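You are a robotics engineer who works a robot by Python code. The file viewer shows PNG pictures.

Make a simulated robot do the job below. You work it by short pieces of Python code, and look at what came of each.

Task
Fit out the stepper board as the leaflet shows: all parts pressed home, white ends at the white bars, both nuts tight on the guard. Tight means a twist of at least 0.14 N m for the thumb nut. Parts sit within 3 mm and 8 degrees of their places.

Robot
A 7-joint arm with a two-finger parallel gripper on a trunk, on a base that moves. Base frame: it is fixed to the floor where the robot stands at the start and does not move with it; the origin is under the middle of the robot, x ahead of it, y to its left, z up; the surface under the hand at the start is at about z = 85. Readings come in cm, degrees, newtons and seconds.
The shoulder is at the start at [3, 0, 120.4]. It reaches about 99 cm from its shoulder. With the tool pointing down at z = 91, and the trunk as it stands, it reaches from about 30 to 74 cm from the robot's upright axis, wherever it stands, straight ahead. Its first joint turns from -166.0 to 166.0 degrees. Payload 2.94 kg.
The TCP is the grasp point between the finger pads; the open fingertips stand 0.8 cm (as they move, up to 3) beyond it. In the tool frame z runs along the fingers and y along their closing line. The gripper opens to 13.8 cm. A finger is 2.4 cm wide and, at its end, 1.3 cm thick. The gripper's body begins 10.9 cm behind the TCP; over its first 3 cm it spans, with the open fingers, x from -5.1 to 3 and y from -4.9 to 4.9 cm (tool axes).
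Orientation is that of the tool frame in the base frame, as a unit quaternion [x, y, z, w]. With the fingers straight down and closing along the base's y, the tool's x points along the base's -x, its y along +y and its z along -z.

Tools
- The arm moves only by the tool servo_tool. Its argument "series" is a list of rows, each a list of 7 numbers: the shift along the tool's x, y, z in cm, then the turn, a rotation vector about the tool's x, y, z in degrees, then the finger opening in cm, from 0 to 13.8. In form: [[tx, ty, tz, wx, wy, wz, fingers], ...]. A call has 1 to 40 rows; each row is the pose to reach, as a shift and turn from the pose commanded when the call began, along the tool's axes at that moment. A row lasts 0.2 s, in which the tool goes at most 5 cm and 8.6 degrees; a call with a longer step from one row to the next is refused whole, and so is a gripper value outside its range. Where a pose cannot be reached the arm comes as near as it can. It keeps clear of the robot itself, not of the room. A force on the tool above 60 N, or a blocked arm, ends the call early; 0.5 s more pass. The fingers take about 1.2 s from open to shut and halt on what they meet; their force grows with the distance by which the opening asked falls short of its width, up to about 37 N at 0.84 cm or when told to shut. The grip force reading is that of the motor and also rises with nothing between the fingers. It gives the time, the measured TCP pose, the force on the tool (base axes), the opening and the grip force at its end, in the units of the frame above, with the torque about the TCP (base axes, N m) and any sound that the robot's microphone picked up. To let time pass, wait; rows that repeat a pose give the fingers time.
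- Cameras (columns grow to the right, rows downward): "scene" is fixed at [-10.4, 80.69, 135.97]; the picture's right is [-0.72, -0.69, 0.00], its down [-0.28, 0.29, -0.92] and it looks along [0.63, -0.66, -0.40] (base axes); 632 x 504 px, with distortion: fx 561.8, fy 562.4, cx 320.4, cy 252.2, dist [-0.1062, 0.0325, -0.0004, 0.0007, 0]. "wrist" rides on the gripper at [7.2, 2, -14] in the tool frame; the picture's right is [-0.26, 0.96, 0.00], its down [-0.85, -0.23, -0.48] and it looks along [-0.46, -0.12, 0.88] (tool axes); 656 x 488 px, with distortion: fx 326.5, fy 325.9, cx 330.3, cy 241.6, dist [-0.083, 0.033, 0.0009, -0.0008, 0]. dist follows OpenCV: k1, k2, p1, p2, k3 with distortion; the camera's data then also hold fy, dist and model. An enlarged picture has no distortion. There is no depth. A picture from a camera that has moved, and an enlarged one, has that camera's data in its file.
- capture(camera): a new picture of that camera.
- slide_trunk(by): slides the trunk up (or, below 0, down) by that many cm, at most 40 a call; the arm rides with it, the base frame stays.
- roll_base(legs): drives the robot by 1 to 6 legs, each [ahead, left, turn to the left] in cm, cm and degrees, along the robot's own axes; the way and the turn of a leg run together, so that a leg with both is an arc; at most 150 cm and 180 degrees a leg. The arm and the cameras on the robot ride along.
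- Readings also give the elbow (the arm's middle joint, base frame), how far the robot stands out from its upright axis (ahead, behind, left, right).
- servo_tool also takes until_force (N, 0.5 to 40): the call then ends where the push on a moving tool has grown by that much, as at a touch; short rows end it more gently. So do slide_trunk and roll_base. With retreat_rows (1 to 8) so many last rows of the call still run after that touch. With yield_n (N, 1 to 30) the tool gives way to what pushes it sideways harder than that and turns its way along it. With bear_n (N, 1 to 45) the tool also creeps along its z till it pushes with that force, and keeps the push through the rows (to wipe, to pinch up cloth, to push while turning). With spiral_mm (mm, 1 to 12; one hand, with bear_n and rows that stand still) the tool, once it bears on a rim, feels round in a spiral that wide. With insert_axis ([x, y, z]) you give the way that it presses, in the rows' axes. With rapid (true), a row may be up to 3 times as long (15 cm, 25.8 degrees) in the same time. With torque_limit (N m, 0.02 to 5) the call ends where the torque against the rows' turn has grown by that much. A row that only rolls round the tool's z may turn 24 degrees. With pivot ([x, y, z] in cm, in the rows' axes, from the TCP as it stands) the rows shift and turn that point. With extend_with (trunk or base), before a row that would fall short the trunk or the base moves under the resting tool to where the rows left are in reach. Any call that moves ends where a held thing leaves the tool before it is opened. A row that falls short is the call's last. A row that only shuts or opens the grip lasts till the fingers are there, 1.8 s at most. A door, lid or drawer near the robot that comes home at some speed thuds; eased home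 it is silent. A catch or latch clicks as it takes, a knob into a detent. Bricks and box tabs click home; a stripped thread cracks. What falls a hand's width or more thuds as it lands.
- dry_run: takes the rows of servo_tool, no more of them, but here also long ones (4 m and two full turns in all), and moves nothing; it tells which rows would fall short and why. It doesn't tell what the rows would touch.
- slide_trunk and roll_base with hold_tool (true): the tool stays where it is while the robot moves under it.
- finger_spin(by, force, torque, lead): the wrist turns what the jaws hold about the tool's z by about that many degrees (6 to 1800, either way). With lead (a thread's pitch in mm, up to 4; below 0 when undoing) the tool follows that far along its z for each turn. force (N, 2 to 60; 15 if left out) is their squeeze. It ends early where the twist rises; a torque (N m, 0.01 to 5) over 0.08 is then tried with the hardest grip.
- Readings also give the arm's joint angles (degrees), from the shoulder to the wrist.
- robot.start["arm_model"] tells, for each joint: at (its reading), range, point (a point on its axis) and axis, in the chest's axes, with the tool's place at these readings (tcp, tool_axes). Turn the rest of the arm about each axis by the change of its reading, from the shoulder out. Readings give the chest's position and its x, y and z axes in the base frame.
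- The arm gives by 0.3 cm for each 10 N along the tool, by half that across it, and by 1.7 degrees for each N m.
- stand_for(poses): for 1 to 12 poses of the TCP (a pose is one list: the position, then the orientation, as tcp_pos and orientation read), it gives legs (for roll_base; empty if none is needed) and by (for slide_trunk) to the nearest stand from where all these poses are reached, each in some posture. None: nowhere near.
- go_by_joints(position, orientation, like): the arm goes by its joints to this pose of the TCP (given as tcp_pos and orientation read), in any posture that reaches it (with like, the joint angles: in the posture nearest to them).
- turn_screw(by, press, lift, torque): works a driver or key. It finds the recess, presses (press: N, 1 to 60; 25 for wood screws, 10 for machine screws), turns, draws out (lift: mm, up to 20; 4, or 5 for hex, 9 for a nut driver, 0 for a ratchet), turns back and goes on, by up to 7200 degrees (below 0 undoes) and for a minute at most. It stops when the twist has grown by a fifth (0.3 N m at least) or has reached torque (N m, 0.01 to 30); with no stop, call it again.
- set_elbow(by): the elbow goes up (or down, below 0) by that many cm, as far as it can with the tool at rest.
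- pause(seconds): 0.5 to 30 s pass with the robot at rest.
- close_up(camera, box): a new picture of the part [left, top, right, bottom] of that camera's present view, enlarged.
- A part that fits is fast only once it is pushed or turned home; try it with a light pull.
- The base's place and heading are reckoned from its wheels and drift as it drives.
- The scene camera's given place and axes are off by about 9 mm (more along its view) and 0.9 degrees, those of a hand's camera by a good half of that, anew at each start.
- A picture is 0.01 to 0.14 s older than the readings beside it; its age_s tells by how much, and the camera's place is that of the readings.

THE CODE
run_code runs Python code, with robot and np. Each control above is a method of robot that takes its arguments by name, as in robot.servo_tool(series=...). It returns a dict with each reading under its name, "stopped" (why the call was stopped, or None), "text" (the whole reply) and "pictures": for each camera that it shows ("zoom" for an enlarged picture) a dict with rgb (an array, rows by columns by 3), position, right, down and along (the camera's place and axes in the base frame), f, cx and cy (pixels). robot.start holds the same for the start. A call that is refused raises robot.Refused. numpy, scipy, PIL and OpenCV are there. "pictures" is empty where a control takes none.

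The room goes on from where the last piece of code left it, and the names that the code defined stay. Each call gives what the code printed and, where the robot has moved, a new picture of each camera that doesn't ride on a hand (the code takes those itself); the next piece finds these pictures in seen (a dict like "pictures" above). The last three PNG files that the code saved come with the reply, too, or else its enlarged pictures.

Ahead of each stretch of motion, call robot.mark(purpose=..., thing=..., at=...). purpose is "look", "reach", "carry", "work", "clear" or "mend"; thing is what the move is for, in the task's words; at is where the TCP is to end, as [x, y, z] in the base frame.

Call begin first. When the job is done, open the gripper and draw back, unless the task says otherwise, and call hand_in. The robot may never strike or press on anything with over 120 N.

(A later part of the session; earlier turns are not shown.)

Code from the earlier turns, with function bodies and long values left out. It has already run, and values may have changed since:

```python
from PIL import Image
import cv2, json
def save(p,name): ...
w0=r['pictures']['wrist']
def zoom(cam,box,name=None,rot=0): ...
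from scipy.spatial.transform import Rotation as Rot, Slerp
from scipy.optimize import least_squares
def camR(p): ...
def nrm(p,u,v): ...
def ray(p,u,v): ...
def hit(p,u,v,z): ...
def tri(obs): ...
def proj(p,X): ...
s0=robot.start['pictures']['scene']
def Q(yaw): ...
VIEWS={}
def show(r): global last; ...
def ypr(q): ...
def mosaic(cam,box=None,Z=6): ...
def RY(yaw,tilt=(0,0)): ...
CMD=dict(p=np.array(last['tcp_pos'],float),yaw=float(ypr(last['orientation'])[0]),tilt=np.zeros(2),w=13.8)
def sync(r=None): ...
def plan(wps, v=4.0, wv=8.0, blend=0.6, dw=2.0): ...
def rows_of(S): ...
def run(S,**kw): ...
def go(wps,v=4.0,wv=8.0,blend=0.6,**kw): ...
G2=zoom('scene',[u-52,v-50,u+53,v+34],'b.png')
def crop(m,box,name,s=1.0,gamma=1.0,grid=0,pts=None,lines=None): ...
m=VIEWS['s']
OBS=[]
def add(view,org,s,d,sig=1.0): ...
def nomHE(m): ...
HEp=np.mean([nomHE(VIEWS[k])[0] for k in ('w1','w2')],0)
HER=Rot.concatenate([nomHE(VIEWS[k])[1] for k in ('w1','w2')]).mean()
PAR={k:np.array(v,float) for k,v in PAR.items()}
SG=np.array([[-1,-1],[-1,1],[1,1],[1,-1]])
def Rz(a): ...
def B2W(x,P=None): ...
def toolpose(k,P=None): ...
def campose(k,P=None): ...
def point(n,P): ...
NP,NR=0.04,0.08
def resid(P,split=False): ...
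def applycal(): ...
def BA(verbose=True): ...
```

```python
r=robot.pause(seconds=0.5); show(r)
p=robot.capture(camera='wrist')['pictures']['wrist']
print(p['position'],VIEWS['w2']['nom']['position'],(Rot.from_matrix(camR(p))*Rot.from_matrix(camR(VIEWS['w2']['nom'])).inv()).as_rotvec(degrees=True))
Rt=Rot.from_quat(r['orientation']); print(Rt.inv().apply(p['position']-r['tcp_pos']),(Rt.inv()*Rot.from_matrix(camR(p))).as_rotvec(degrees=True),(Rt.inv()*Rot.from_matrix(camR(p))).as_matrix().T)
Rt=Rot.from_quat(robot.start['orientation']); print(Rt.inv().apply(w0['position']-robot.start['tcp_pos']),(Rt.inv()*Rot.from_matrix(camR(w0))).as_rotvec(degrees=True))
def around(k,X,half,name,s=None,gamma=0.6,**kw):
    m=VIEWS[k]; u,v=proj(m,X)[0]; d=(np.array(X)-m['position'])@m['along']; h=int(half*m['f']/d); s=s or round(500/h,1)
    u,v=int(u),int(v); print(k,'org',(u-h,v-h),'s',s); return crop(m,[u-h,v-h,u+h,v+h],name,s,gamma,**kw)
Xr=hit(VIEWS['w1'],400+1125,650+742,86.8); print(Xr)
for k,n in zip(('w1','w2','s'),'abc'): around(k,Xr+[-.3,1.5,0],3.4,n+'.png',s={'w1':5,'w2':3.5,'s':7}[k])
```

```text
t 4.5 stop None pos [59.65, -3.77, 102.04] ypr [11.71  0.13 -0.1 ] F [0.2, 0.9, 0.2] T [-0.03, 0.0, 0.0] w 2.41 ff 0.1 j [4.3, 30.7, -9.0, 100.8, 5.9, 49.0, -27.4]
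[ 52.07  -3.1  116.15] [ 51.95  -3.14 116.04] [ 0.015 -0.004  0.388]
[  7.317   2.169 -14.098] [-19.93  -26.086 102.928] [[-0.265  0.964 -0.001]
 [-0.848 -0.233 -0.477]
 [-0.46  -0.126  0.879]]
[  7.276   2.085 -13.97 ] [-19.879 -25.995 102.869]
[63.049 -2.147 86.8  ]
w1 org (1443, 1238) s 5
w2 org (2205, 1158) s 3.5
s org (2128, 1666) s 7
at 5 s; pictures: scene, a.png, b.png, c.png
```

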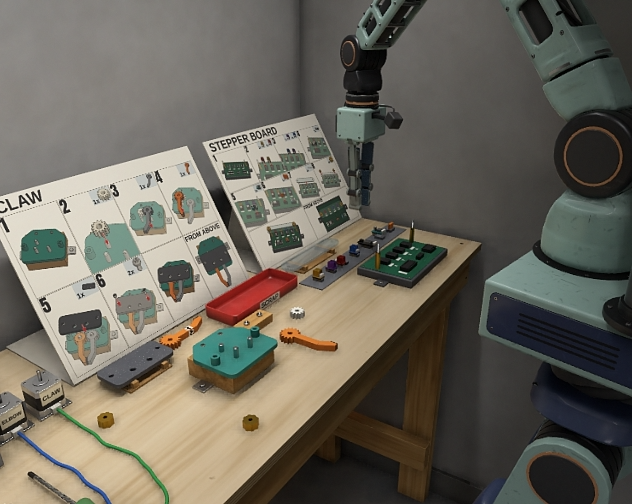

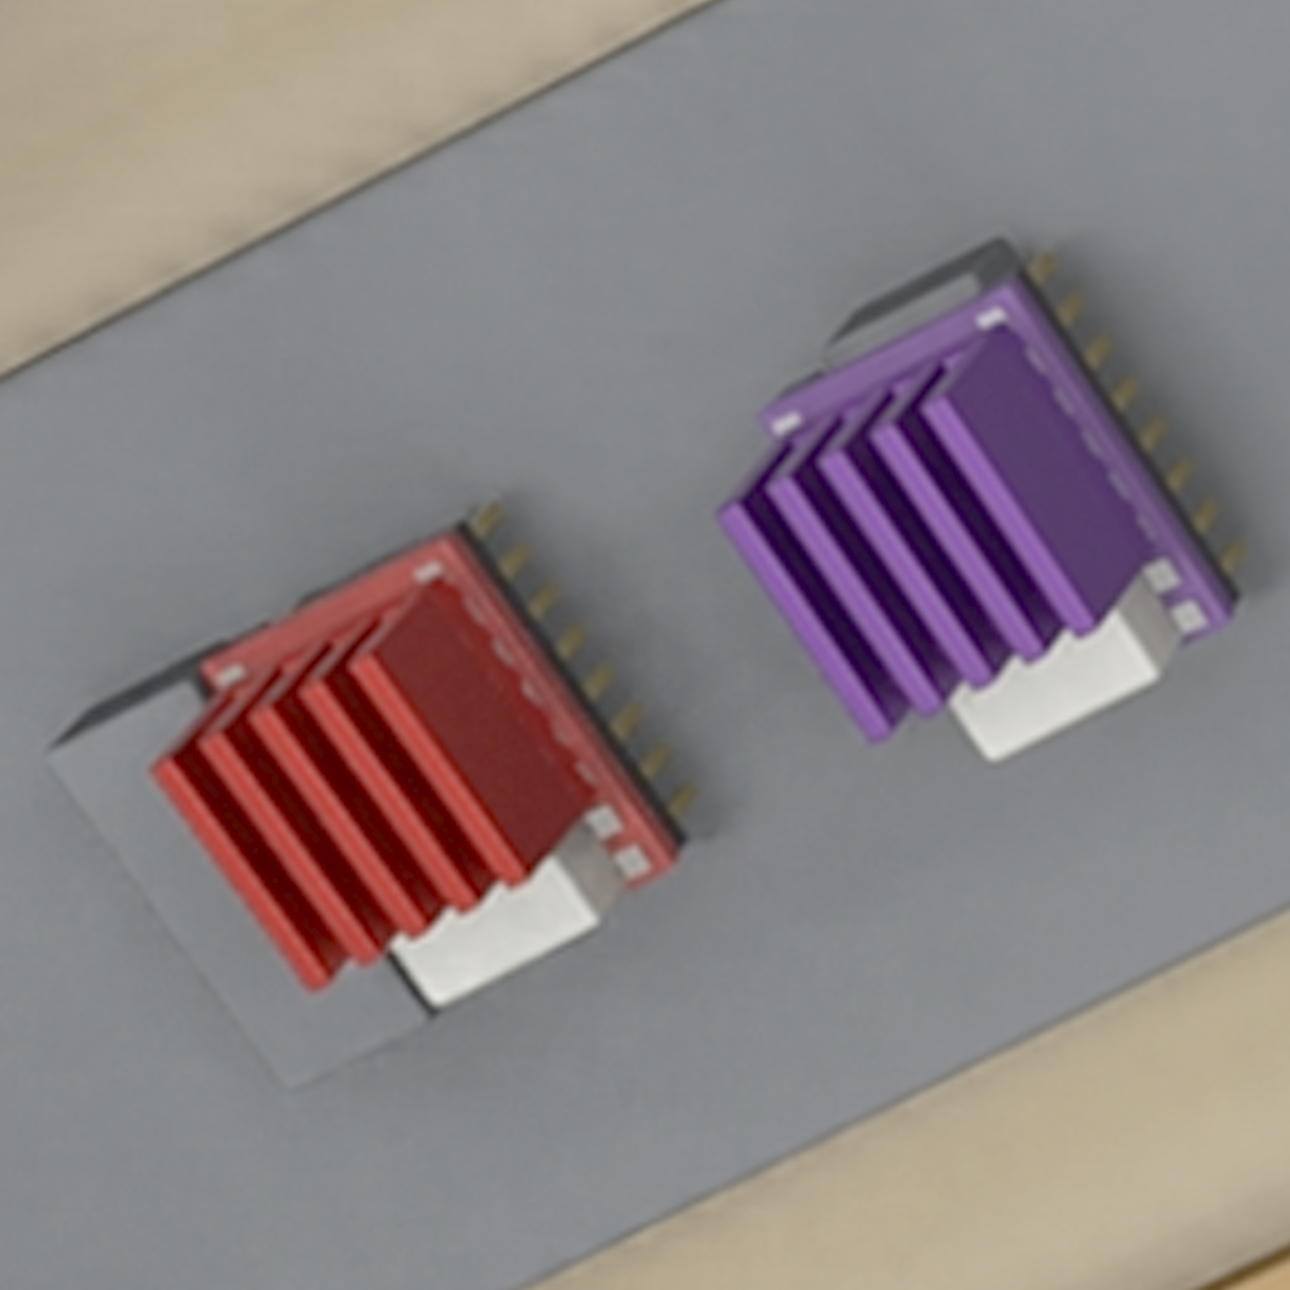

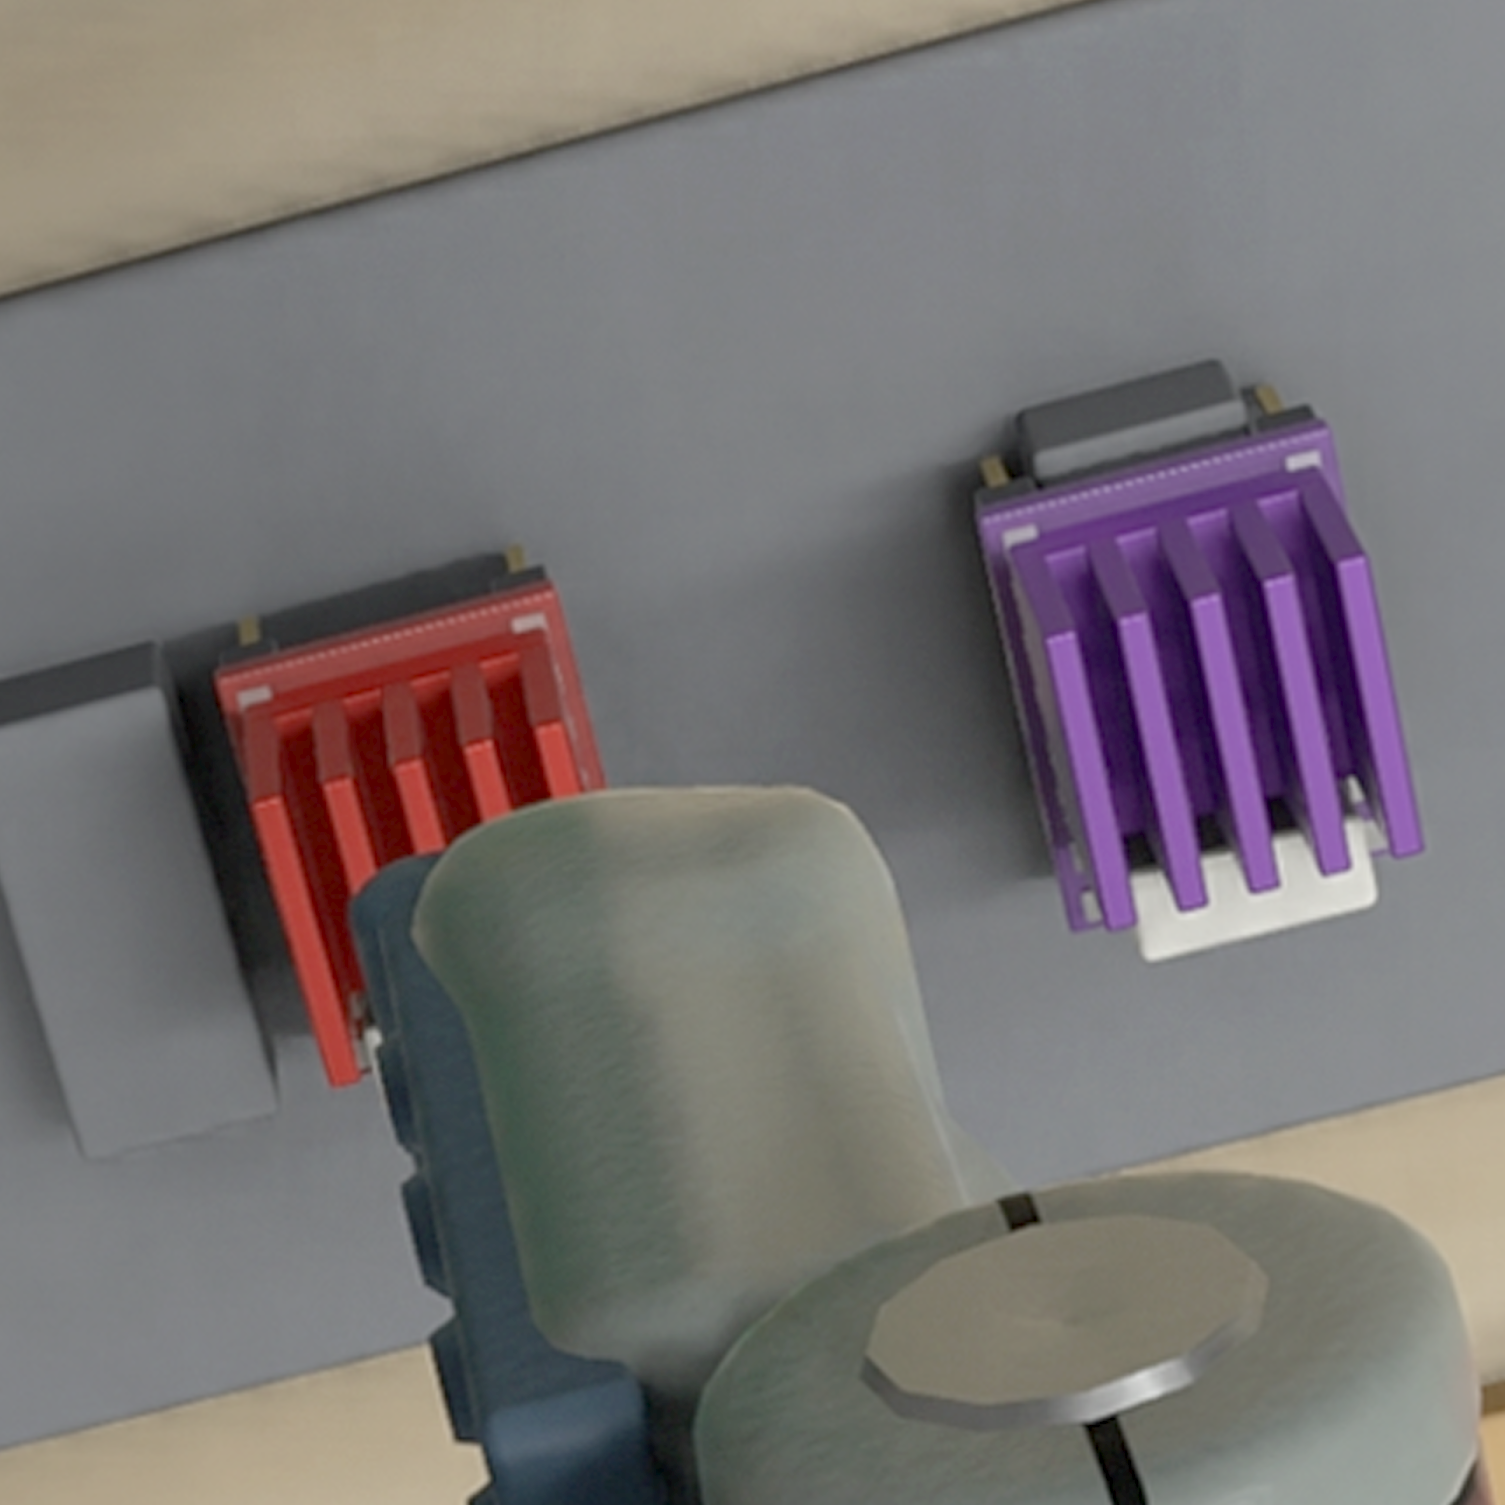

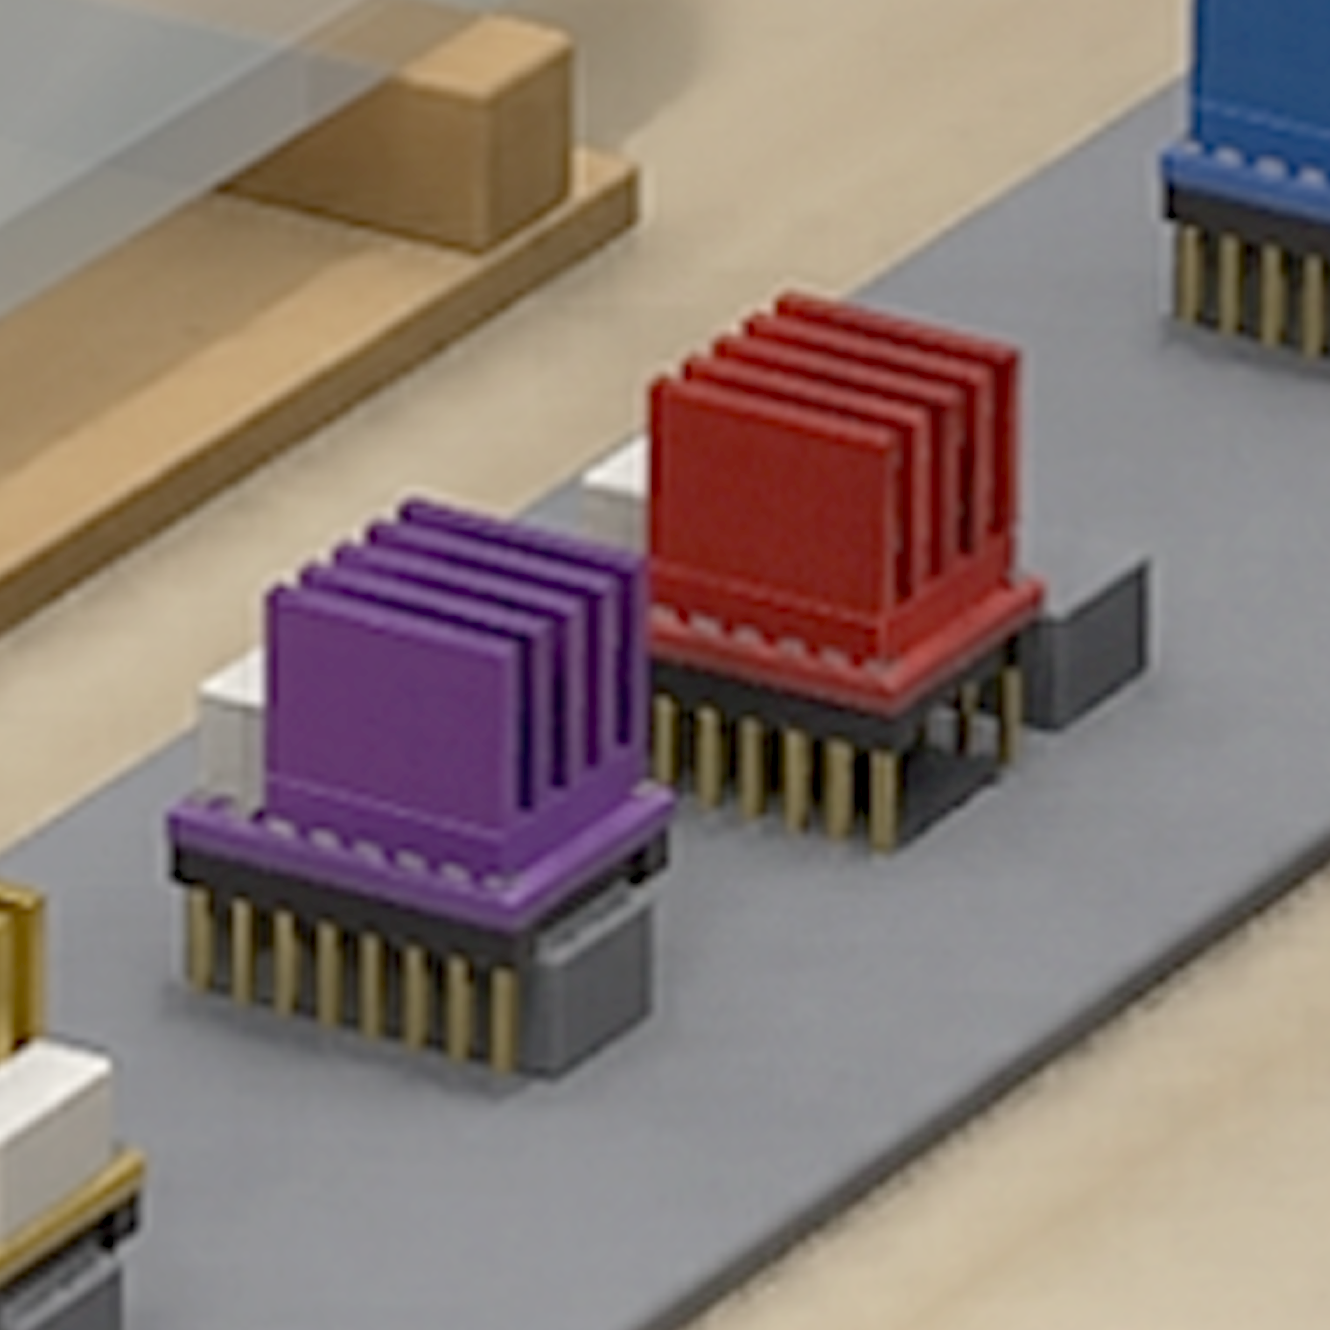

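```python
HEp=np.array([7.25,2.06,-14.0]); HER=Rot.from_rotvec([-19.88,-26.02,102.85],degrees=True)
for m in VIEWS.values(): m.pop('Rt',None)
import inspect
_res0=resid
def resid(P,split=False):
    e,_=_res0(P,True)
    pr=list(P['he']/[.35,.35,.3,.35,.35,.35])+list(P['sc']/[1,1,1,.6,.6,.6])+[(P['sX'][1]-P['sA'][1]-10.8)/0.01]
    for k in P:
        if k.startswith('n_'): pr+=list(P[k]/[.08,.08,.06,.05,.05,.3])
    return (e,np.array(pr)) if split else np.r_[e,pr]
BA(False)
SH=dict(drv=dict(hs=[-.2,.65,.65,2.3],pcb=[0,1.015,.76,1.01],wh=[.75,.22,.5,1.6],pin=[0,.889,.635,0.]))
FIX=dict(drv=dict(pcb=[0],pin=[0,1,2,3],wh=[1]))
def ppt(sh,n):
    k,i=n.split('.'); a=sh[k]
    if i=='c': return np.array([a[0],0,a[3]])
    g=SG[int(i)]; return np.array([a[0]+g[0]*a[1],g[1]*a[2],a[3]])
def PR(p): return (Rot.from_rotvec([p[4],p[5],0],degrees=True)*Rot.from_euler('z',p[3],degrees=True)).as_matrix()
def P2W(p,x): return np.array(x)@PR(p).T+p[:3]
def ob(view,org,s,d,sig=1.0):
    o=[]
    for k,L in d.items():
        if isinstance(L,tuple): o.append((view,k+'.c',org[0]+L[0]/s,org[1]+L[1]/s,sig)); continue
        for i,q in enumerate(L):
            if q is not None: o.append((view,f'{k}.{i}',org[0]+q[0]/s,org[1]+q[1]/s,sig))
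    return o
POSE={}
def fitparts(kind,D,init,shape=False,tilt=0.01,z=None):
    sh={k:np.array(v,float) for k,v in SH[kind].items()}
    fr=[(k,i) for k in sh for i in range(4) if i not in FIX[kind].get(k,[])] if shape else []
    names=list(D); s0_=[sh[k][i] for k,i in fr]
    def f(x):
        for j,(k,i) in enumerate(fr): sh[k][i]=x[6*len(names)+j]
        e=[]
        for a,n in enumerate(names):
            p=x[6*a:6*a+6]
            for vw,pn,u,v,s in D[n]: e+=list((proj(VIEWS[vw],P2W(p,ppt(sh,pn)))[0]-[u,v])/s)
            e+=list(p[4:6]/tilt)
            if z is not None: e.append((p[2]-z)/0.01)
        return np.r_[e,(x[6*len(names):]-s0_)/0.3]
    s=least_squares(f,np.r_[np.concatenate([np.r_[init[n][:4],0,0] for n in names]),s0_]); e=f(s.x)
    sd=np.sqrt(np.diag(np.linalg.pinv(s.jac.T@s.jac)))
    print('rms',e.std().round(2),'max',np.abs(e).max().round(2))
    for a,n in enumerate(names): POSE[n]=s.x[6*a:6*a+6]; print(n,POSE[n],'+-',sd[6*a:6*a+6])
    if shape: SH[kind]=sh; print(sh)
DO={}
DO['purple']=ob('w1',(1443,1238),5,dict(hs=[(716,514),(943,398),(1098,628),(871,747)],pcb=[(757,413),(1015,282),(1228,621)],wh=[None,None,(1160,677),(993,763)],pin=[None,(1048,255),(1237,545)]))+ob('w2',(2205,1158),3.5,dict(hs=[(1045,636),(1366,556),(1424,851),(1107,932)],pcb=[(979,521),(1330,428),None,(1072,933)],wh=[None,None,(1379,903),(1143,964)],pin=[(990,460),(1263,389)]))+ob('s',(2128,1666),7,dict(hs=[(650,563),(510,654),(267,591),(410,498)],pcb=[(677,793),(520,903),(167,812)],pin=[None,(503,1071),(198,991)],wh=[None,None,(198,691)]))
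DO['red']=ob('w1',(1443,1238),5,dict(hs=[(149,770),(376,652),(534,879),(311,996)],pcb=[(199,665),(455,533),(680,864)],wh=[None,None,(601,919),(437,1008)],pin=[None,(495,506),(690,789)]))+ob('w2',(2205,1158),3.5,dict(hs=[(251,800),(563,722),None,(332,1089)],pcb=[(216,680),(554,591)],pin=[(248,620),(514,549)]))+ob('s',(2128,1666),7,dict(hs=[(1022,351),(890,441),(651,380),(785,291)],pcb=[(1045,583),(893,690)],pin=[(1008,765),(882,852)]))
fitparts('drv',DO,dict(red=[63,-2,85.6,11],purple=[62.5,1.3,85.6,11]),shape=True)
print(PAR['mat'],toolpose('w2')[0],ypr(Rot.from_matrix(toolpose('w2')[1]).as_quat()),CMD)
def multi(X,half,name,views=('w1','w2','s'),px=640,gamma=0.6,**kw):
    ims=[];org={}
    for i,k in enumerate(views):
        m=VIEWS[k]; u,v=proj(m,X)[0]; d=(np.array(X)-m['position'])@m['along']; h=int(half*m['f']/d); s=px/(2*h); u,v=int(u),int(v)
        im=crop(m,[u-h,v-h,u+h+1,v+h+1],None,s,gamma,**kw)[:px,:px]; ims.append(im); org[k]=(k,(u-h-i*px/s,v-h),s)
    Image.fromarray(np.hstack(ims)).save(name); return org
Oy=multi(hit(VIEWS['w1'],400+1405,650+612,86.8),1.6,'a.png')
Ob=multi(hit(VIEWS['w1'],400+937,650+850,86.8),1.6,'b.png')
On=multi(hit(VIEWS['w1'],400+765,650+930,86.6),2.6,'c.png',gamma=0.45)
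```

```text
rms 0.6780671045792913 prior 0.5043430042958127
  out ('s', 'pcb.3') [ 3.801 -0.492]
B [ 53.739 -12.603  87.276  11.435] +- [0.095 0.068 0.297 0.188]
he [ 0.444 -0.013  0.016  0.277  0.04  -0.005] +- [0.047 0.029 0.287 0.073 0.104 0.145]
pcb [5.743 9.493] +- [0.008 0.012]
pad [ 1.201  1.315  2.474 -0.774] +- [0.022 0.02  0.295 0.298]
n_w1 [-0.037 -0.036  0.046 -0.015 -0.031 -0.096] +- [0.067 0.059 0.05  0.043 0.043 0.175]
n_w2 [ 0.038  0.037 -0.047  0.012  0.034 -0.183] +- [0.068 0.059 0.05  0.043 0.043 0.176]
rms 0.48 max 1.55
purple [62.446  1.395 85.666 11.363  0.     0.   ] +- [0.007 0.004 0.017 0.205 0.01  0.01 ]
red [62.985 -2.025 85.554 11.541 -0.     0.   ] +- [0.008 0.006 0.018 0.279 0.01  0.01 ]
{'hs': array([-0.194,  0.699,  0.697,  2.327]), 'pcb': array([0.   , 1.018, 0.79 , 1.025]), 'wh': array([0.786, 0.22 , 0.534, 1.6  ]), 'pin': array([0.   , 0.889, 0.635, 0.   ])}
[ 64.808 -10.329  85.53   11.409   2.775  19.968] [ 59.49   -3.741 101.989] [11.049  0.094 -0.094] {'p': array([ 59.5,  -3.5, 102. ]), 'yaw': 11.5, 'tilt': array([0., 0.]), 'w': 2.4}
at 5 s; pictures: a.png, b.png, c.png
```

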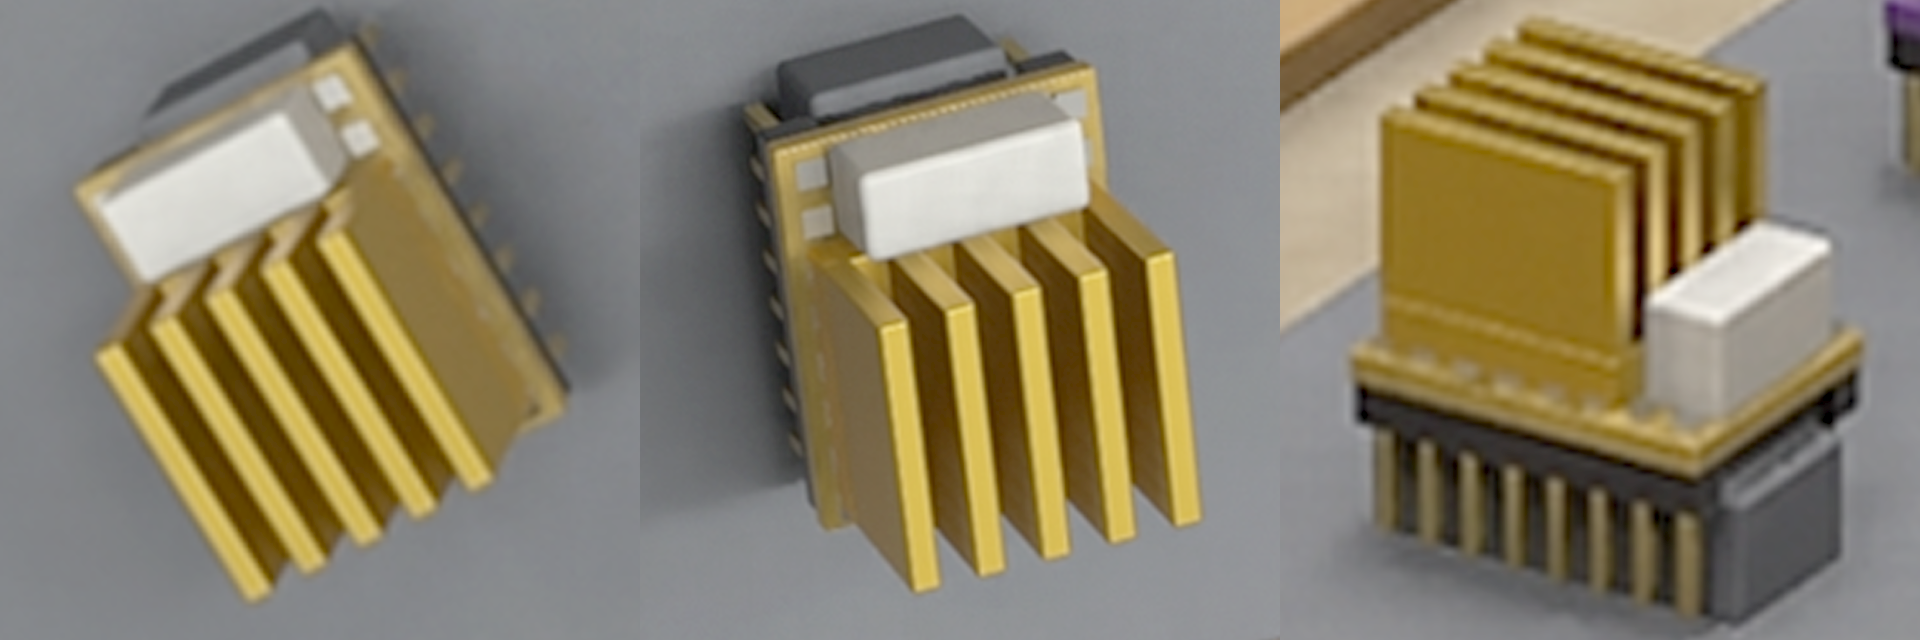

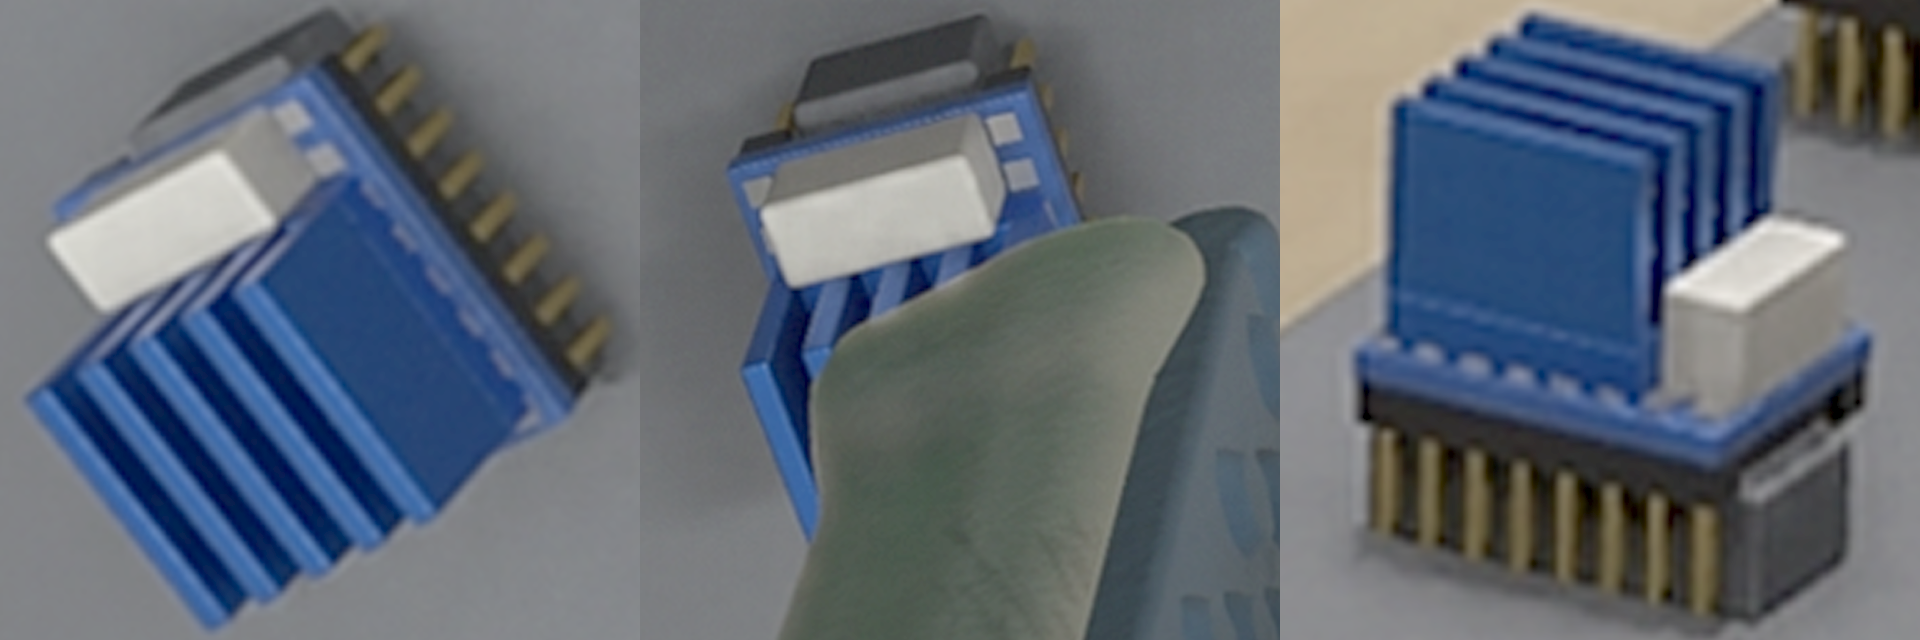

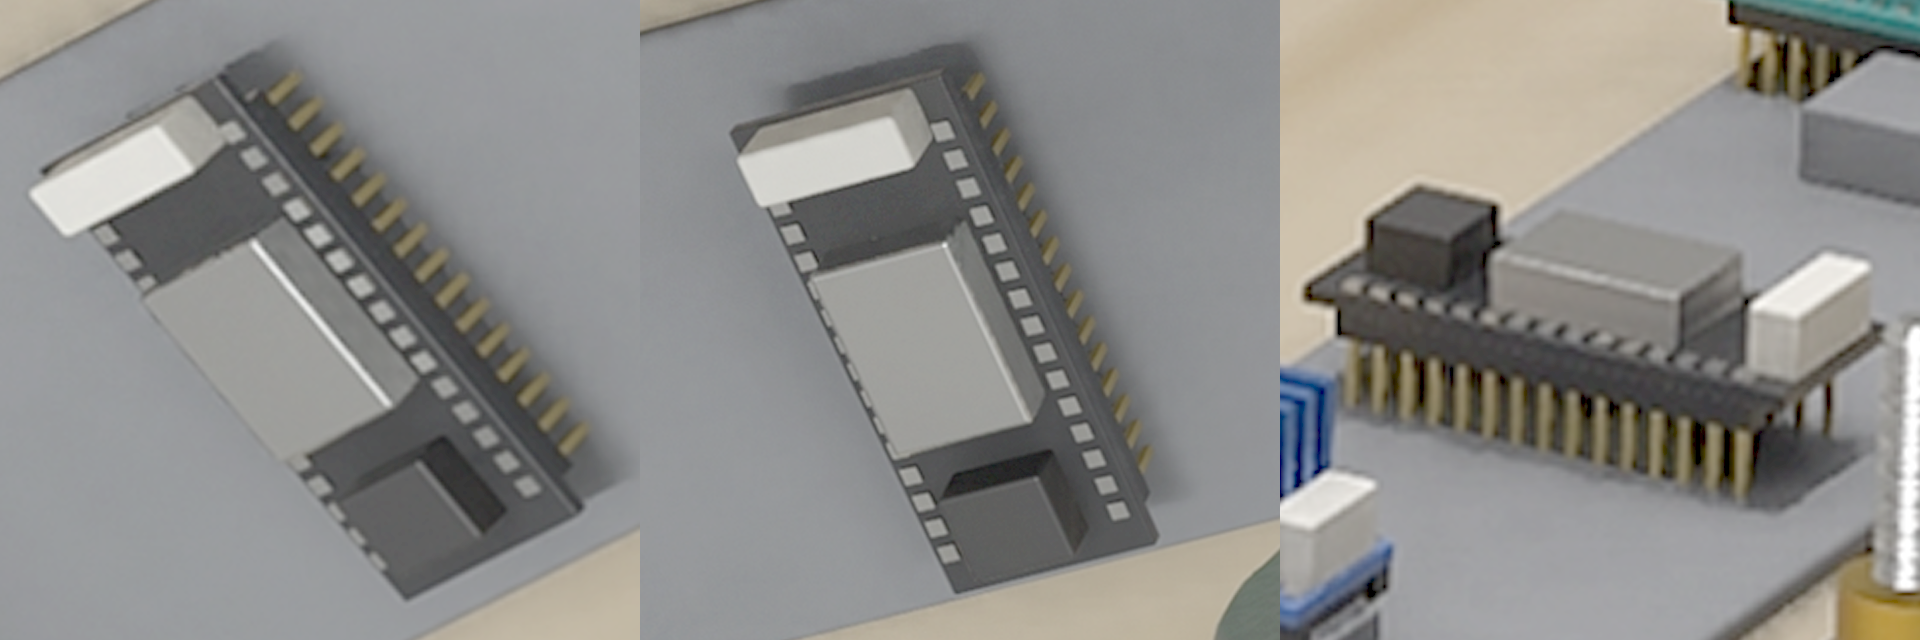

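```python
N=None
DO['yellow']=ob(*Oy['w1'],dict(hs=[(493,480),(248,604),(95,355),(341,226)],pcb=[(568,405),N,(76,189),(355,45)],wh=[(332,186),(141,283),(96,207),(286,109)]))+ob(*Oy['w2'],dict(hs=[(1202,522),(916,593),(878,325),(1170,251)],pcb=[N,(823,529),(772,153),(1097,68)],wh=[(1090,205),(870,261),(859,176),(1082,118)]))+ob(*Oy['s'],dict(hs=[(1381,110),(1528,17),(1767,80),(1626,176)],pcb=[(1350,352),N,(1864,334),(1700,452)],wh=[(1647,297),(1762,223),(1833,240),(1716,319)],pin=[(1385,529),N,N,(1687,616)]))
DO['blue']=ob(*Ob['w1'],dict(hs=[(434,518),(213,634),(25,398),(252,277)],pcb=[(567,418),N,(54,210),(320,68)],wh=[(278,221),(101,314),(46,241),(222,147)],pin=[(603,322),N,N,(378,28)]))+ob(*Ob['w2'],dict(hs=[N,N,(741,367)],pcb=[N,N,(727,168),(1028,87)],wh=[(994,232),(787,290),(758,209),(966,152)],pin=[N,N,N,(1026,42)]))+ob(*Ob['s'],dict(hs=[(1392,103),(1530,12),(1780,66),(1650,157)],pcb=[(1358,347),N,(1872,328),(1718,437)],wh=[(1668,289),(1775,216),(1846,234),(1738,309)],pin=[(1384,534),N,N,(1703,613)]))
FIX['drv']['wh']=[]
POSE['yellow']=[61,6.6,85.6,191];POSE['blue']=[64.5,-9,85.6,191]
fitparts('drv',DO,POSE,shape=True)
SH['nano']=dict(pcb=[0,2.15,.9,1.02],wh=[1.9,.2,.65,1.6],can=[0,.85,.55,1.5],pin=[0,1.778,.762,0]); FIX['nano']=dict(pin=[0,1,3])
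NO={'nano':ob(*On['w1'],dict(pcb=[(578,515),(405,602),(40,168),(216,76)],wh=[(197,168),(66,238),(28,193),(160,123)],can=[(392,405),(285,459),(142,299),(251,241)],pin=[(585,426),N,N,(298,73)]))+ob(*On['w2'],dict(pcb=[(1156,542),(956,594),(730,129),(942,74)],wh=[(914,166),(758,209),(736,159),(894,117)],can=[(1030,421),(900,457),(811,278),(945,243)],pin=[(1150,445),N,N,(979,74)]))+ob(*On['s'],dict(pcb=[(1303,286),N,(1886,326),(1772,403)],wh=[(1750,304),(1832,251),(1872,262),(1788,317)],can=[(1492,254),(1560,211),(1744,249),(1680,297)],pin=[(1351,404),N,N,(1741,496)]))}
fitparts('nano',NO,dict(nano=[66,-15,85.6,191]),shape=True)
Ot=multi(hit(VIEWS['w1'],400+572,650+1085,86.7),2.1,'a.png',gamma=0.5)
Of=multi(hit(VIEWS['w1'],400+435,650+1105,86.8),1.9,'b.png')
Og=multi([71,0,86.8],11,'c.png',px=900)
```

```text
rms 0.51 max 2.28
purple [62.447  1.395 85.668 11.388  0.     0.   ] +- [0.006 0.004 0.014 0.204 0.01  0.01 ]
red [62.987 -2.025 85.557 11.556 -0.     0.   ] +- [0.007 0.006 0.016 0.271 0.01  0.01 ]
yellow [ 61.464   6.305  85.678 191.288   0.     -0.   ] +- [0.006 0.004 0.013 0.211 0.01  0.01 ]
blue [ 64.423  -8.404  85.674 191.642   0.     -0.   ] +- [0.007 0.008 0.016 0.304 0.01  0.01 ]
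{'hs': array([-0.196,  0.701,  0.694,  2.327]), 'pcb': array([0.   , 1.017, 0.793, 1.012]), 'wh': array([0.782, 0.217, 0.536, 1.612]), 'pin': array([0.   , 0.889, 0.635, 0.   ])}
rms 0.56 max 2.69
nano [ 65.6   -14.297  85.674 191.383  -0.     -0.   ] +- [0.015 0.01  0.032 0.143 0.01  0.01 ]
{'pcb': array([-0.014,  2.197,  0.906,  0.989]), 'wh': array([1.932, 0.212, 0.667, 1.608]), 'can': array([0.18 , 0.833, 0.569, 1.503]), 'pin': array([0.   , 1.778, 0.775, 0.   ])}
at 5 s; pictures: a.png, b.png
```

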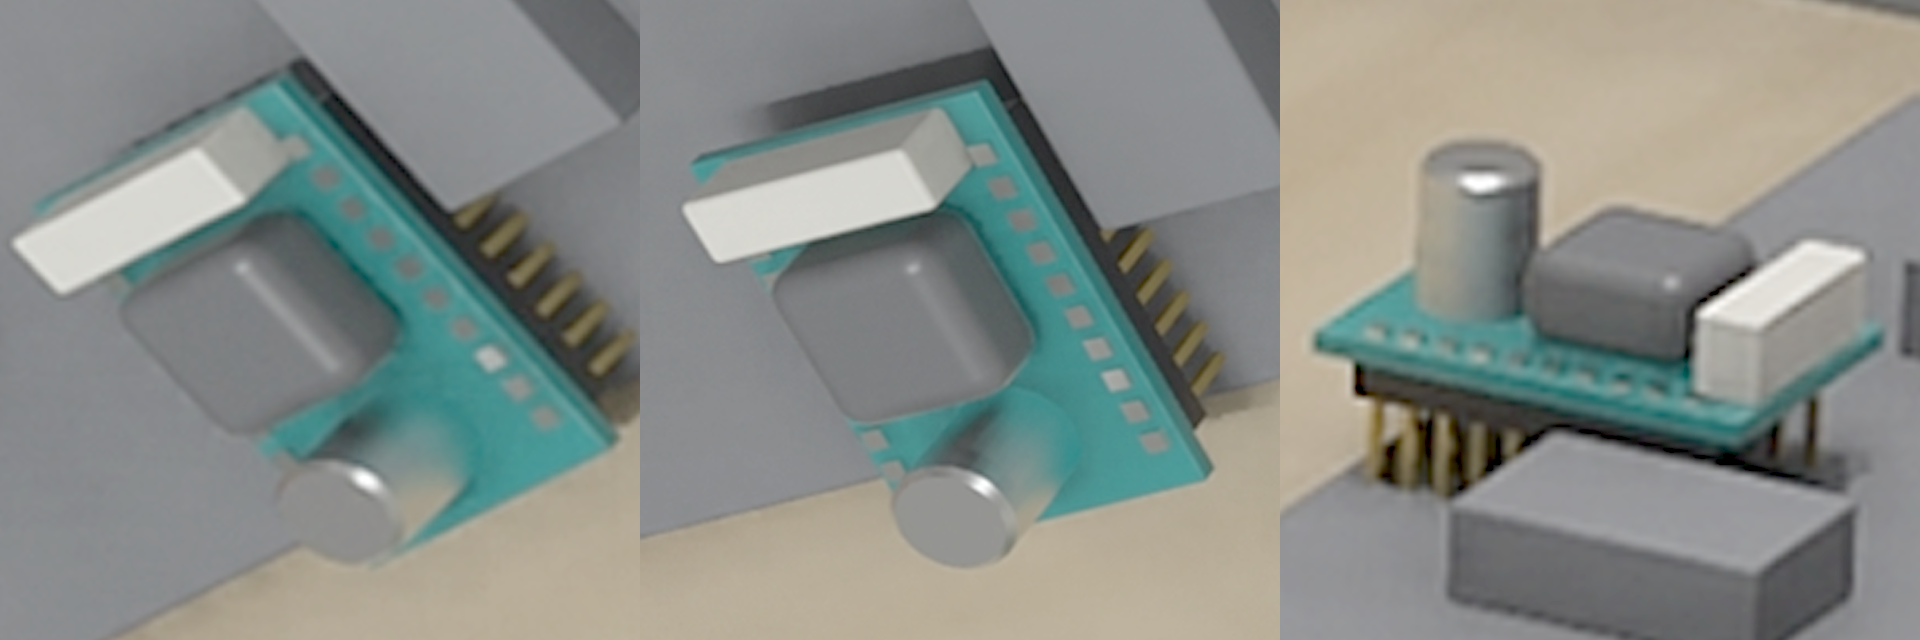

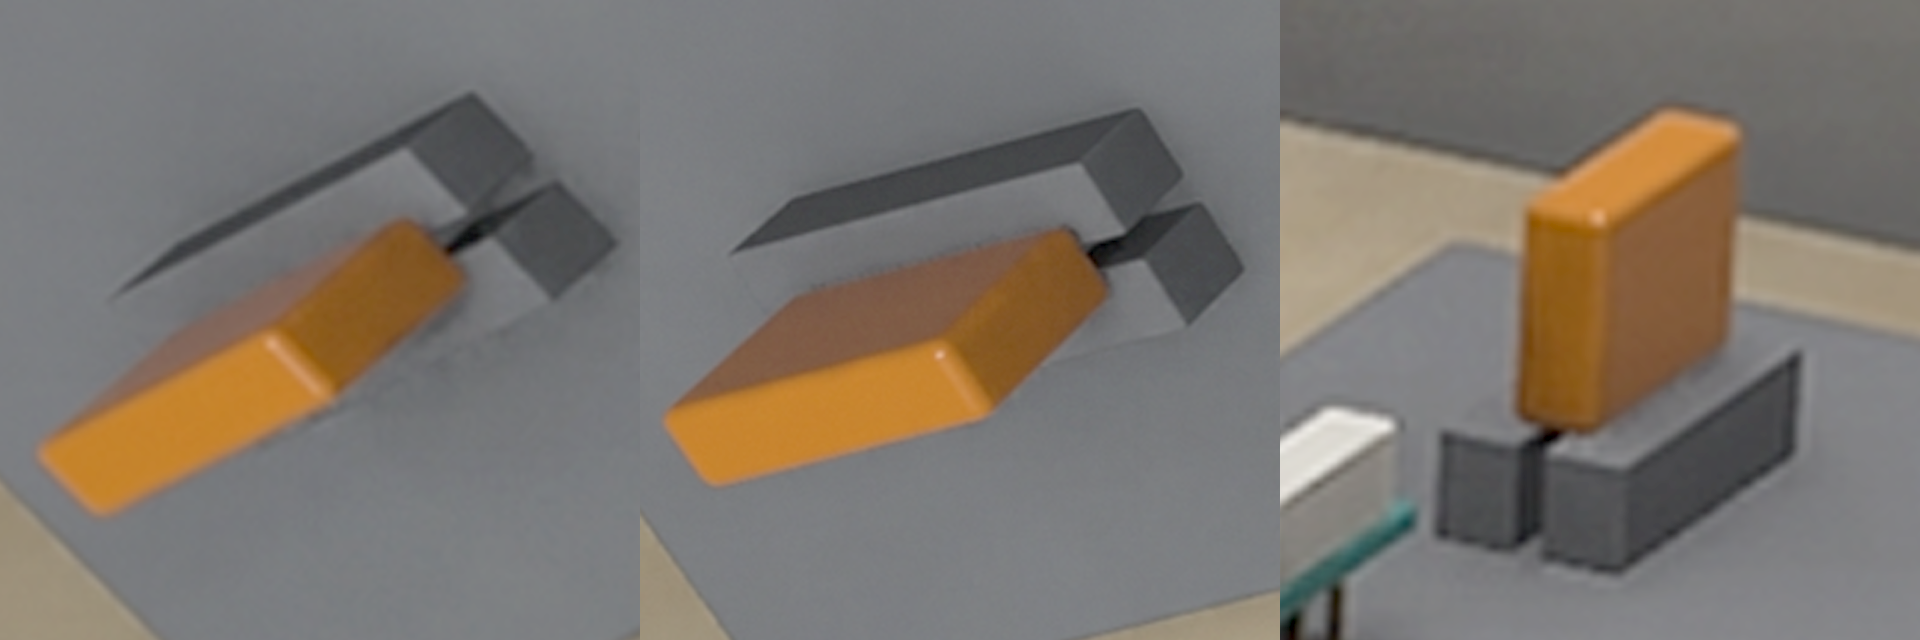

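```python
SH['teal']=dict(pcb=[0,1.55,1.05,1.0],wh=[1.3,.2,.75,1.6],cap=[-1,0,0,2.0],pin=[0,1.143,.85,0]); FIX['teal']=dict(pin=[0,1,3],cap=[1,2],pcb=[0])
TO={'teal':ob(*Ot['w1'],dict(pcb=[(608,450),N,(32,207),(277,83)],wh=[(248,203),(61,298),(10,243),(199,145)],cap=(338,510),pin=[(628,335)]))+ob(*Ot['w2'],dict(pcb=[(1204,479),N,(690,160),(978,91)],wh=[(941,205),(718,265),(680,206),(904,149)],cap=(952,517),pin=[(1221,354)]))+ob(*Ot['s'],dict(pcb=[(1315,331),N,(1886,323),(1742,433)],wh=[(1698,316),(1813,239),(1868,250),(1750,330)],cap=(1481,163),pin=[(1373,483),N,(1810,466)]))}
fitparts('teal',TO,dict(teal=[68,-21,85.6,191]),shape=True)
SH['fuse']=dict(top=[0,.27,.95,2.0],bot=[0,.27,.95,.65]); FIX['fuse']=dict(top=[0],bot=[0,3])
FO={'fuse':ob(*Of['w1'],dict(top=[(334,399),(101,520),(35,453),(270,329)],bot=[(472,279),N,N,(411,214)]))+ob(*Of['w2'],dict(top=[(988,417),(711,489),(662,417),(941,341)],bot=[(1114,292),N,(797,294),(1068,225)]))+ob(*Of['s'],dict(top=[(1526,205),(1668,108),(1745,124),(1600,222)],bot=[(1514,421),N,(1731,340),(1590,436)]))}
fitparts('fuse',FO,dict(fuse=[68,-25,85.6,191]),shape=True,tilt=3)
def gray(m):
    if 'g' not in m: m['g']=cv2.GaussianBlur(cv2.cvtColor(m['rgb'],cv2.COLOR_RGB2GRAY),(0,0),1.0)
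    return m['g']
def ortho(m,c,ex,ey,hx,hy,res,img=None):
    K=np.array([[m['f'],0,m['cx']],[0,m['f'],m['cy']],[0,0,1]]); R=camR(m).T
    H=K@np.c_[R@ex*res,R@ey*res,R@(c-ex*res*hx-ey*res*hy-m['position'])]
    return cv2.warpPerspective(gray(m) if img is None else img,H,(2*hx+1,2*hy+1),flags=cv2.INTER_LINEAR|cv2.WARP_INVERSE_MAP)
RES=0.015;PH=18
def match1(m,a,sr):
    X,ex,ey,ref=a[:4]
    if (X-m['position'])@m['along']<5: return None
    u,v=proj(m,X)[0]
    if not(0<u<m['rgb'].shape[1] and 0<v<m['rgb'].shape[0]): return None
    im=ortho(m,X,ex,ey,PH+sr,PH+sr,RES); c=cv2.matchTemplate(im,ref,cv2.TM_CCOEFF_NORMED); j,i=np.unravel_index(c.argmax(),c.shape)
    if min(i,j)==0 or max(i,j)==2*sr: return None
    sp=lambda a,b,c_:0.5*(a-c_)/(a-2*b+c_-1e-9)
    return c[j,i],np.array([i-sr+sp(*c[j,i-1:i+2]),j-sr+sp(*c[j-1:j+2,i])])*RES
ANCH=[]
def anchors(c,ex,ey,hx,hy,tag,ref='w2',chk='w1',n=400,q=0.003,tol=0.025):
    hx,hy=int(hx/RES),int(hy/RES); im=ortho(VIEWS[ref],c,ex,ey,hx,hy,RES); k=0
    for x,y in cv2.goodFeaturesToTrack(im,n,q,25,blockSize=11)[:,0]:
        X=c+ex*RES*(x-hx)+ey*RES*(y-hy); a=(X,ex,ey,ortho(VIEWS[ref],X,ex,ey,PH,PH,RES),tag)
        r=match1(VIEWS[chk],a,12)
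        if r and r[0]>0.93 and np.linalg.norm(r[1])<tol: ANCH.append(a);k+=1
    print(tag,k)
eu,ev,ez=Rz(PAR['B'][3]).T; BC=PAR['B'][:3].copy(); BY=PAR['B'][3]
anchors(BC,eu,ev,6,9.8,'board',q=0.001)
anchors(BC+[0,0,.84],eu,ev,4.6,8.2,'sock',q=0.001)
anchors(PAR['mat'][:3],eu,ev,3.3,20.5,'mat',tol=0.05)
# leaflet plane
sift=cv2.SIFT_create(6000); F={k:sift.detectAndCompute(cv2.resize(gray(VIEWS[k]),None,fx=.5,fy=.5,interpolation=cv2.INTER_AREA),None) for k in('w1','w2')}
XS=[]
for a,b in cv2.BFMatcher().knnMatch(F['w1'][1],F['w2'][1],k=2):
    if a.distance<.75*b.distance:
        X,e=tri([(VIEWS['w1'],*(np.array(F['w1'][0][a.queryIdx].pt)*2)),(VIEWS['w2'],*(np.array(F['w2'][0][a.trainIdx].pt)*2))])
        if e[0]<.04 and X[0]>73 and X[1]<12: XS.append(X)
XS=np.array(XS); L=(XS-BC)@Rz(BY); s=least_squares(lambda p:L[:,0]-p[0]-p[1]*L[:,2]-p[2]*L[:,1],[24,.5,0],loss='cauchy',f_scale=.05); LEAF=s.x; print(len(XS),LEAF,np.median(abs(s.fun)))
e1=eu*LEAF[1]+ez;e1/=np.linalg.norm(e1); e2=ev+eu*LEAF[2]; e2-=e1*(e1@e2); e2/=np.linalg.norm(e2)
anchors(BC+eu*LEAF[0]+e1*7,e1,e2,8,21,'leaf',n=150,q=0.02,tol=0.03)
def locate(m,quiet=False):
    for sr in (35,8):
        M=[]
        for a in ANCH:
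            r=match1(m,a,sr)
            if r and r[0]>0.88: M.append((a[0],proj(m,a[0]+a[1]*r[1][0]+a[2]*r[1][1])[0],a[4]))
        X=np.array([a[0] for a in M]);U=np.array([a[1] for a in M]); p0=m['position'].copy();Rc=camR(m); W=np.array([0.5 if a[2]=='leaf' else 1 for a in M])[:,None]
        def f(x):
            c=(X-p0-x[:3])@(Rot.from_rotvec(x[3:],degrees=True).as_matrix()@Rc)
            return np.r_[((c[:,:2]/c[:,2:]*m['f']+[m['cx'],m['cy']]-U)*W).ravel(),x/.3]
        s=least_squares(f,np.zeros(6),loss='soft_l1',f_scale=2); s=least_squares(f,s.x,loss='cauchy',f_scale=1.5)
        m['position']=p0+s.x[:3]; m['right'],m['down'],m['along']=(Rot.from_rotvec(s.x[3:],degrees=True).as_matrix()@Rc).T
    e=np.linalg.norm(s.fun[:-6].reshape(-1,2),axis=1); from collections import Counter
    if not quiet: print('located',dict(Counter(a[2] for a,x in zip(M,e) if x<2.5)),'of',len(M),'med',np.median(e).round(2))
    return tool_of(m)
def tool_of(m):
    Rt=camR(m)@(HER*Rot.from_rotvec(PAR['he'][3:],degrees=True)).as_matrix().T
    return m['position']-Rt@(HEp+PAR['he'][:3]),Rt
def yt(Rt):
    R=Rot.from_matrix(Rt); y=ypr(R.as_quat())[0]; y+=360*round((CMD['yaw']-y)/360)
    return np.r_[y,(R*RY(y).inv()).as_rotvec(degrees=True)[:2]]
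LOG=[]
def station(k,box=None):
    m=VIEWS[k]=mosaic('wrist',box); p,R=campose(k); m['position']=p; m['right'],m['down'],m['along']=R.T
    m['cmd']=np.r_[CMD['p'],CMD['yaw'],CMD['tilt']]
    try: pt,Rt=locate(m)
    except Exception as ex: print('locate failed',ex); pt,Rt=tool_of(m)
    m['tool']=np.r_[pt,yt(Rt)]; m['read']=np.r_[(m['pt']+m['tcp'])/2,(yt(m['Rt'])+yt(Rot.from_quat(m['q']).as_matrix()))/2]
    print(k,'tool',m['tool'],'\n   tool-cmd',m['tool']-m['cmd'],'\n   tool-read',m['tool']-m['read']); LOG.append((k,m['cmd'],m['tool'],m['read']))
    old=[j for j in VIEWS if j not in('w1','w2','s','g2')][:-8]
    for j in old: VIEWS[j].pop('rgb',None); VIEWS[j].pop('g',None)
    return m
t=dict(VIEWS['w1']); t['position']=t['position']+.15; print(locate(t)[0],tool_of(VIEWS['w1'])[0])
```

```text
rms 0.48 max 1.2
teal [ 68.558 -22.169  85.588 191.004  -0.     -0.   ] +- [0.013 0.016 0.027 0.265 0.01  0.01 ]
{'pcb': array([0.   , 1.546, 1.029, 1.   ]), 'wh': array([1.287, 0.222, 0.795, 1.592]), 'cap': array([-0.897,  0.   ,  0.   ,  1.974]), 'pin': array([0.   , 1.143, 0.896, 0.   ])}
rms 0.37 max 0.97
fuse [ 68.08  -26.528  85.667 191.229  -0.688  -0.358] +- [0.022 0.029 0.026 0.499 0.89  0.667]
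{'top': array([0.   , 0.256, 0.908, 2.013]), 'bot': array([0.   , 0.25 , 0.908, 0.65 ])}
board 111
sock 17
mat 11
50 [22.809  0.579  0.001] 0.01932867889850673
leaf 85
located {'board': 111, 'sock': 17, 'mat': 11, 'leaf': 85} of 224 med 0.15
[ 57.325  18.039 121.485] [ 57.353  18.051 121.47 ]
at 5 s; pictures: none, as the robot has not moved
```

```python
OFF=np.array([0,-.2,0,-.3,0,0])
TIP=2.52
def W(p,yaw,w,tilt=(0,0)): return (np.array(p,float)-OFF[:3],yaw-OFF[3],w,np.array(tilt)-OFF[4:6])
pr=POSE['red']; 
robot.mark(purpose='reach',thing='red driver',at=[63,-2,89.2])
go([W(pr[:3]+[0,0,8],11.45,2.05),W(pr[:3]+[0,0,2.33+.5+TIP],11.45,2.05)],v=3)
m=station('r1')
def rect(sh,k,z=None): 
    X=np.array([ppt(sh,f'{k}.{i}') for i in (0,1,2,3,0)])
    if z is not None: X[:,2]=z
    return X
def wire(kind,p): return [P2W(p,rect(SH[kind],k)) for k in SH[kind] if k!='cap']
def fingers(m,w=None):
    p,R=tool_of(m); w=w or m['width']
    return [(np.array([[1.2,s*w/2,-.77],[1.2,s*w/2,2.47],[-1.2,s*w/2,2.47],[-1.2,s*w/2,-.77]])@R.T+p,(255,255,0)) for s in(1,-1)]
def scene_at(X,k='sz'):
    u,v=proj(s0,X)[0]; z=zoom('scene',[u-52,v-42,u+53,v+42]); z['nom']={a:np.array(z[a],float) for a in ('position','right','down','along')}; z['cam']='scene'
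    VIEWS.pop(k,None); VIEWS[k]=z; p,R=campose(k); z['position']=p; z['right'],z['down'],z['along']=R.T; return z
scene_at(pr[:3]+[0,0,2])
O=multi(pr[:3]+[0,0,2],3.2,'a.png',views=('r1','sz'),px=800,lines=wire('drv',pr)+wire('drv',POSE['purple'])+fingers(m))
```

```text
t 6.2 stop None pos [62.89, -1.84, 90.87] ypr [11.59  0.13 -0.1 ] F [-0.2, -0.8, -0.4] T [0.0, -0.02, -0.01] w 2.12 ff 0.0 j [3.7, 46.1, -6.8, 95.3, 7.6, 39.1, -25.7]
    ["joints allow a turn about the tool's z of: [240.0, -190.0]"]
located {'board': 73, 'sock': 3, 'mat': 7, 'leaf': 22} of 110 med 0.3
r1 tool [62.927 -1.958 90.64  11.491 -0.152  0.097] 
   tool-cmd [-0.06  -0.133 -0.266 -0.259 -0.152  0.097] 
   tool-read [ 0.063 -0.086 -0.163 -0.135 -0.043  0.028]
at 6 s; pictures: scene, a.png
```

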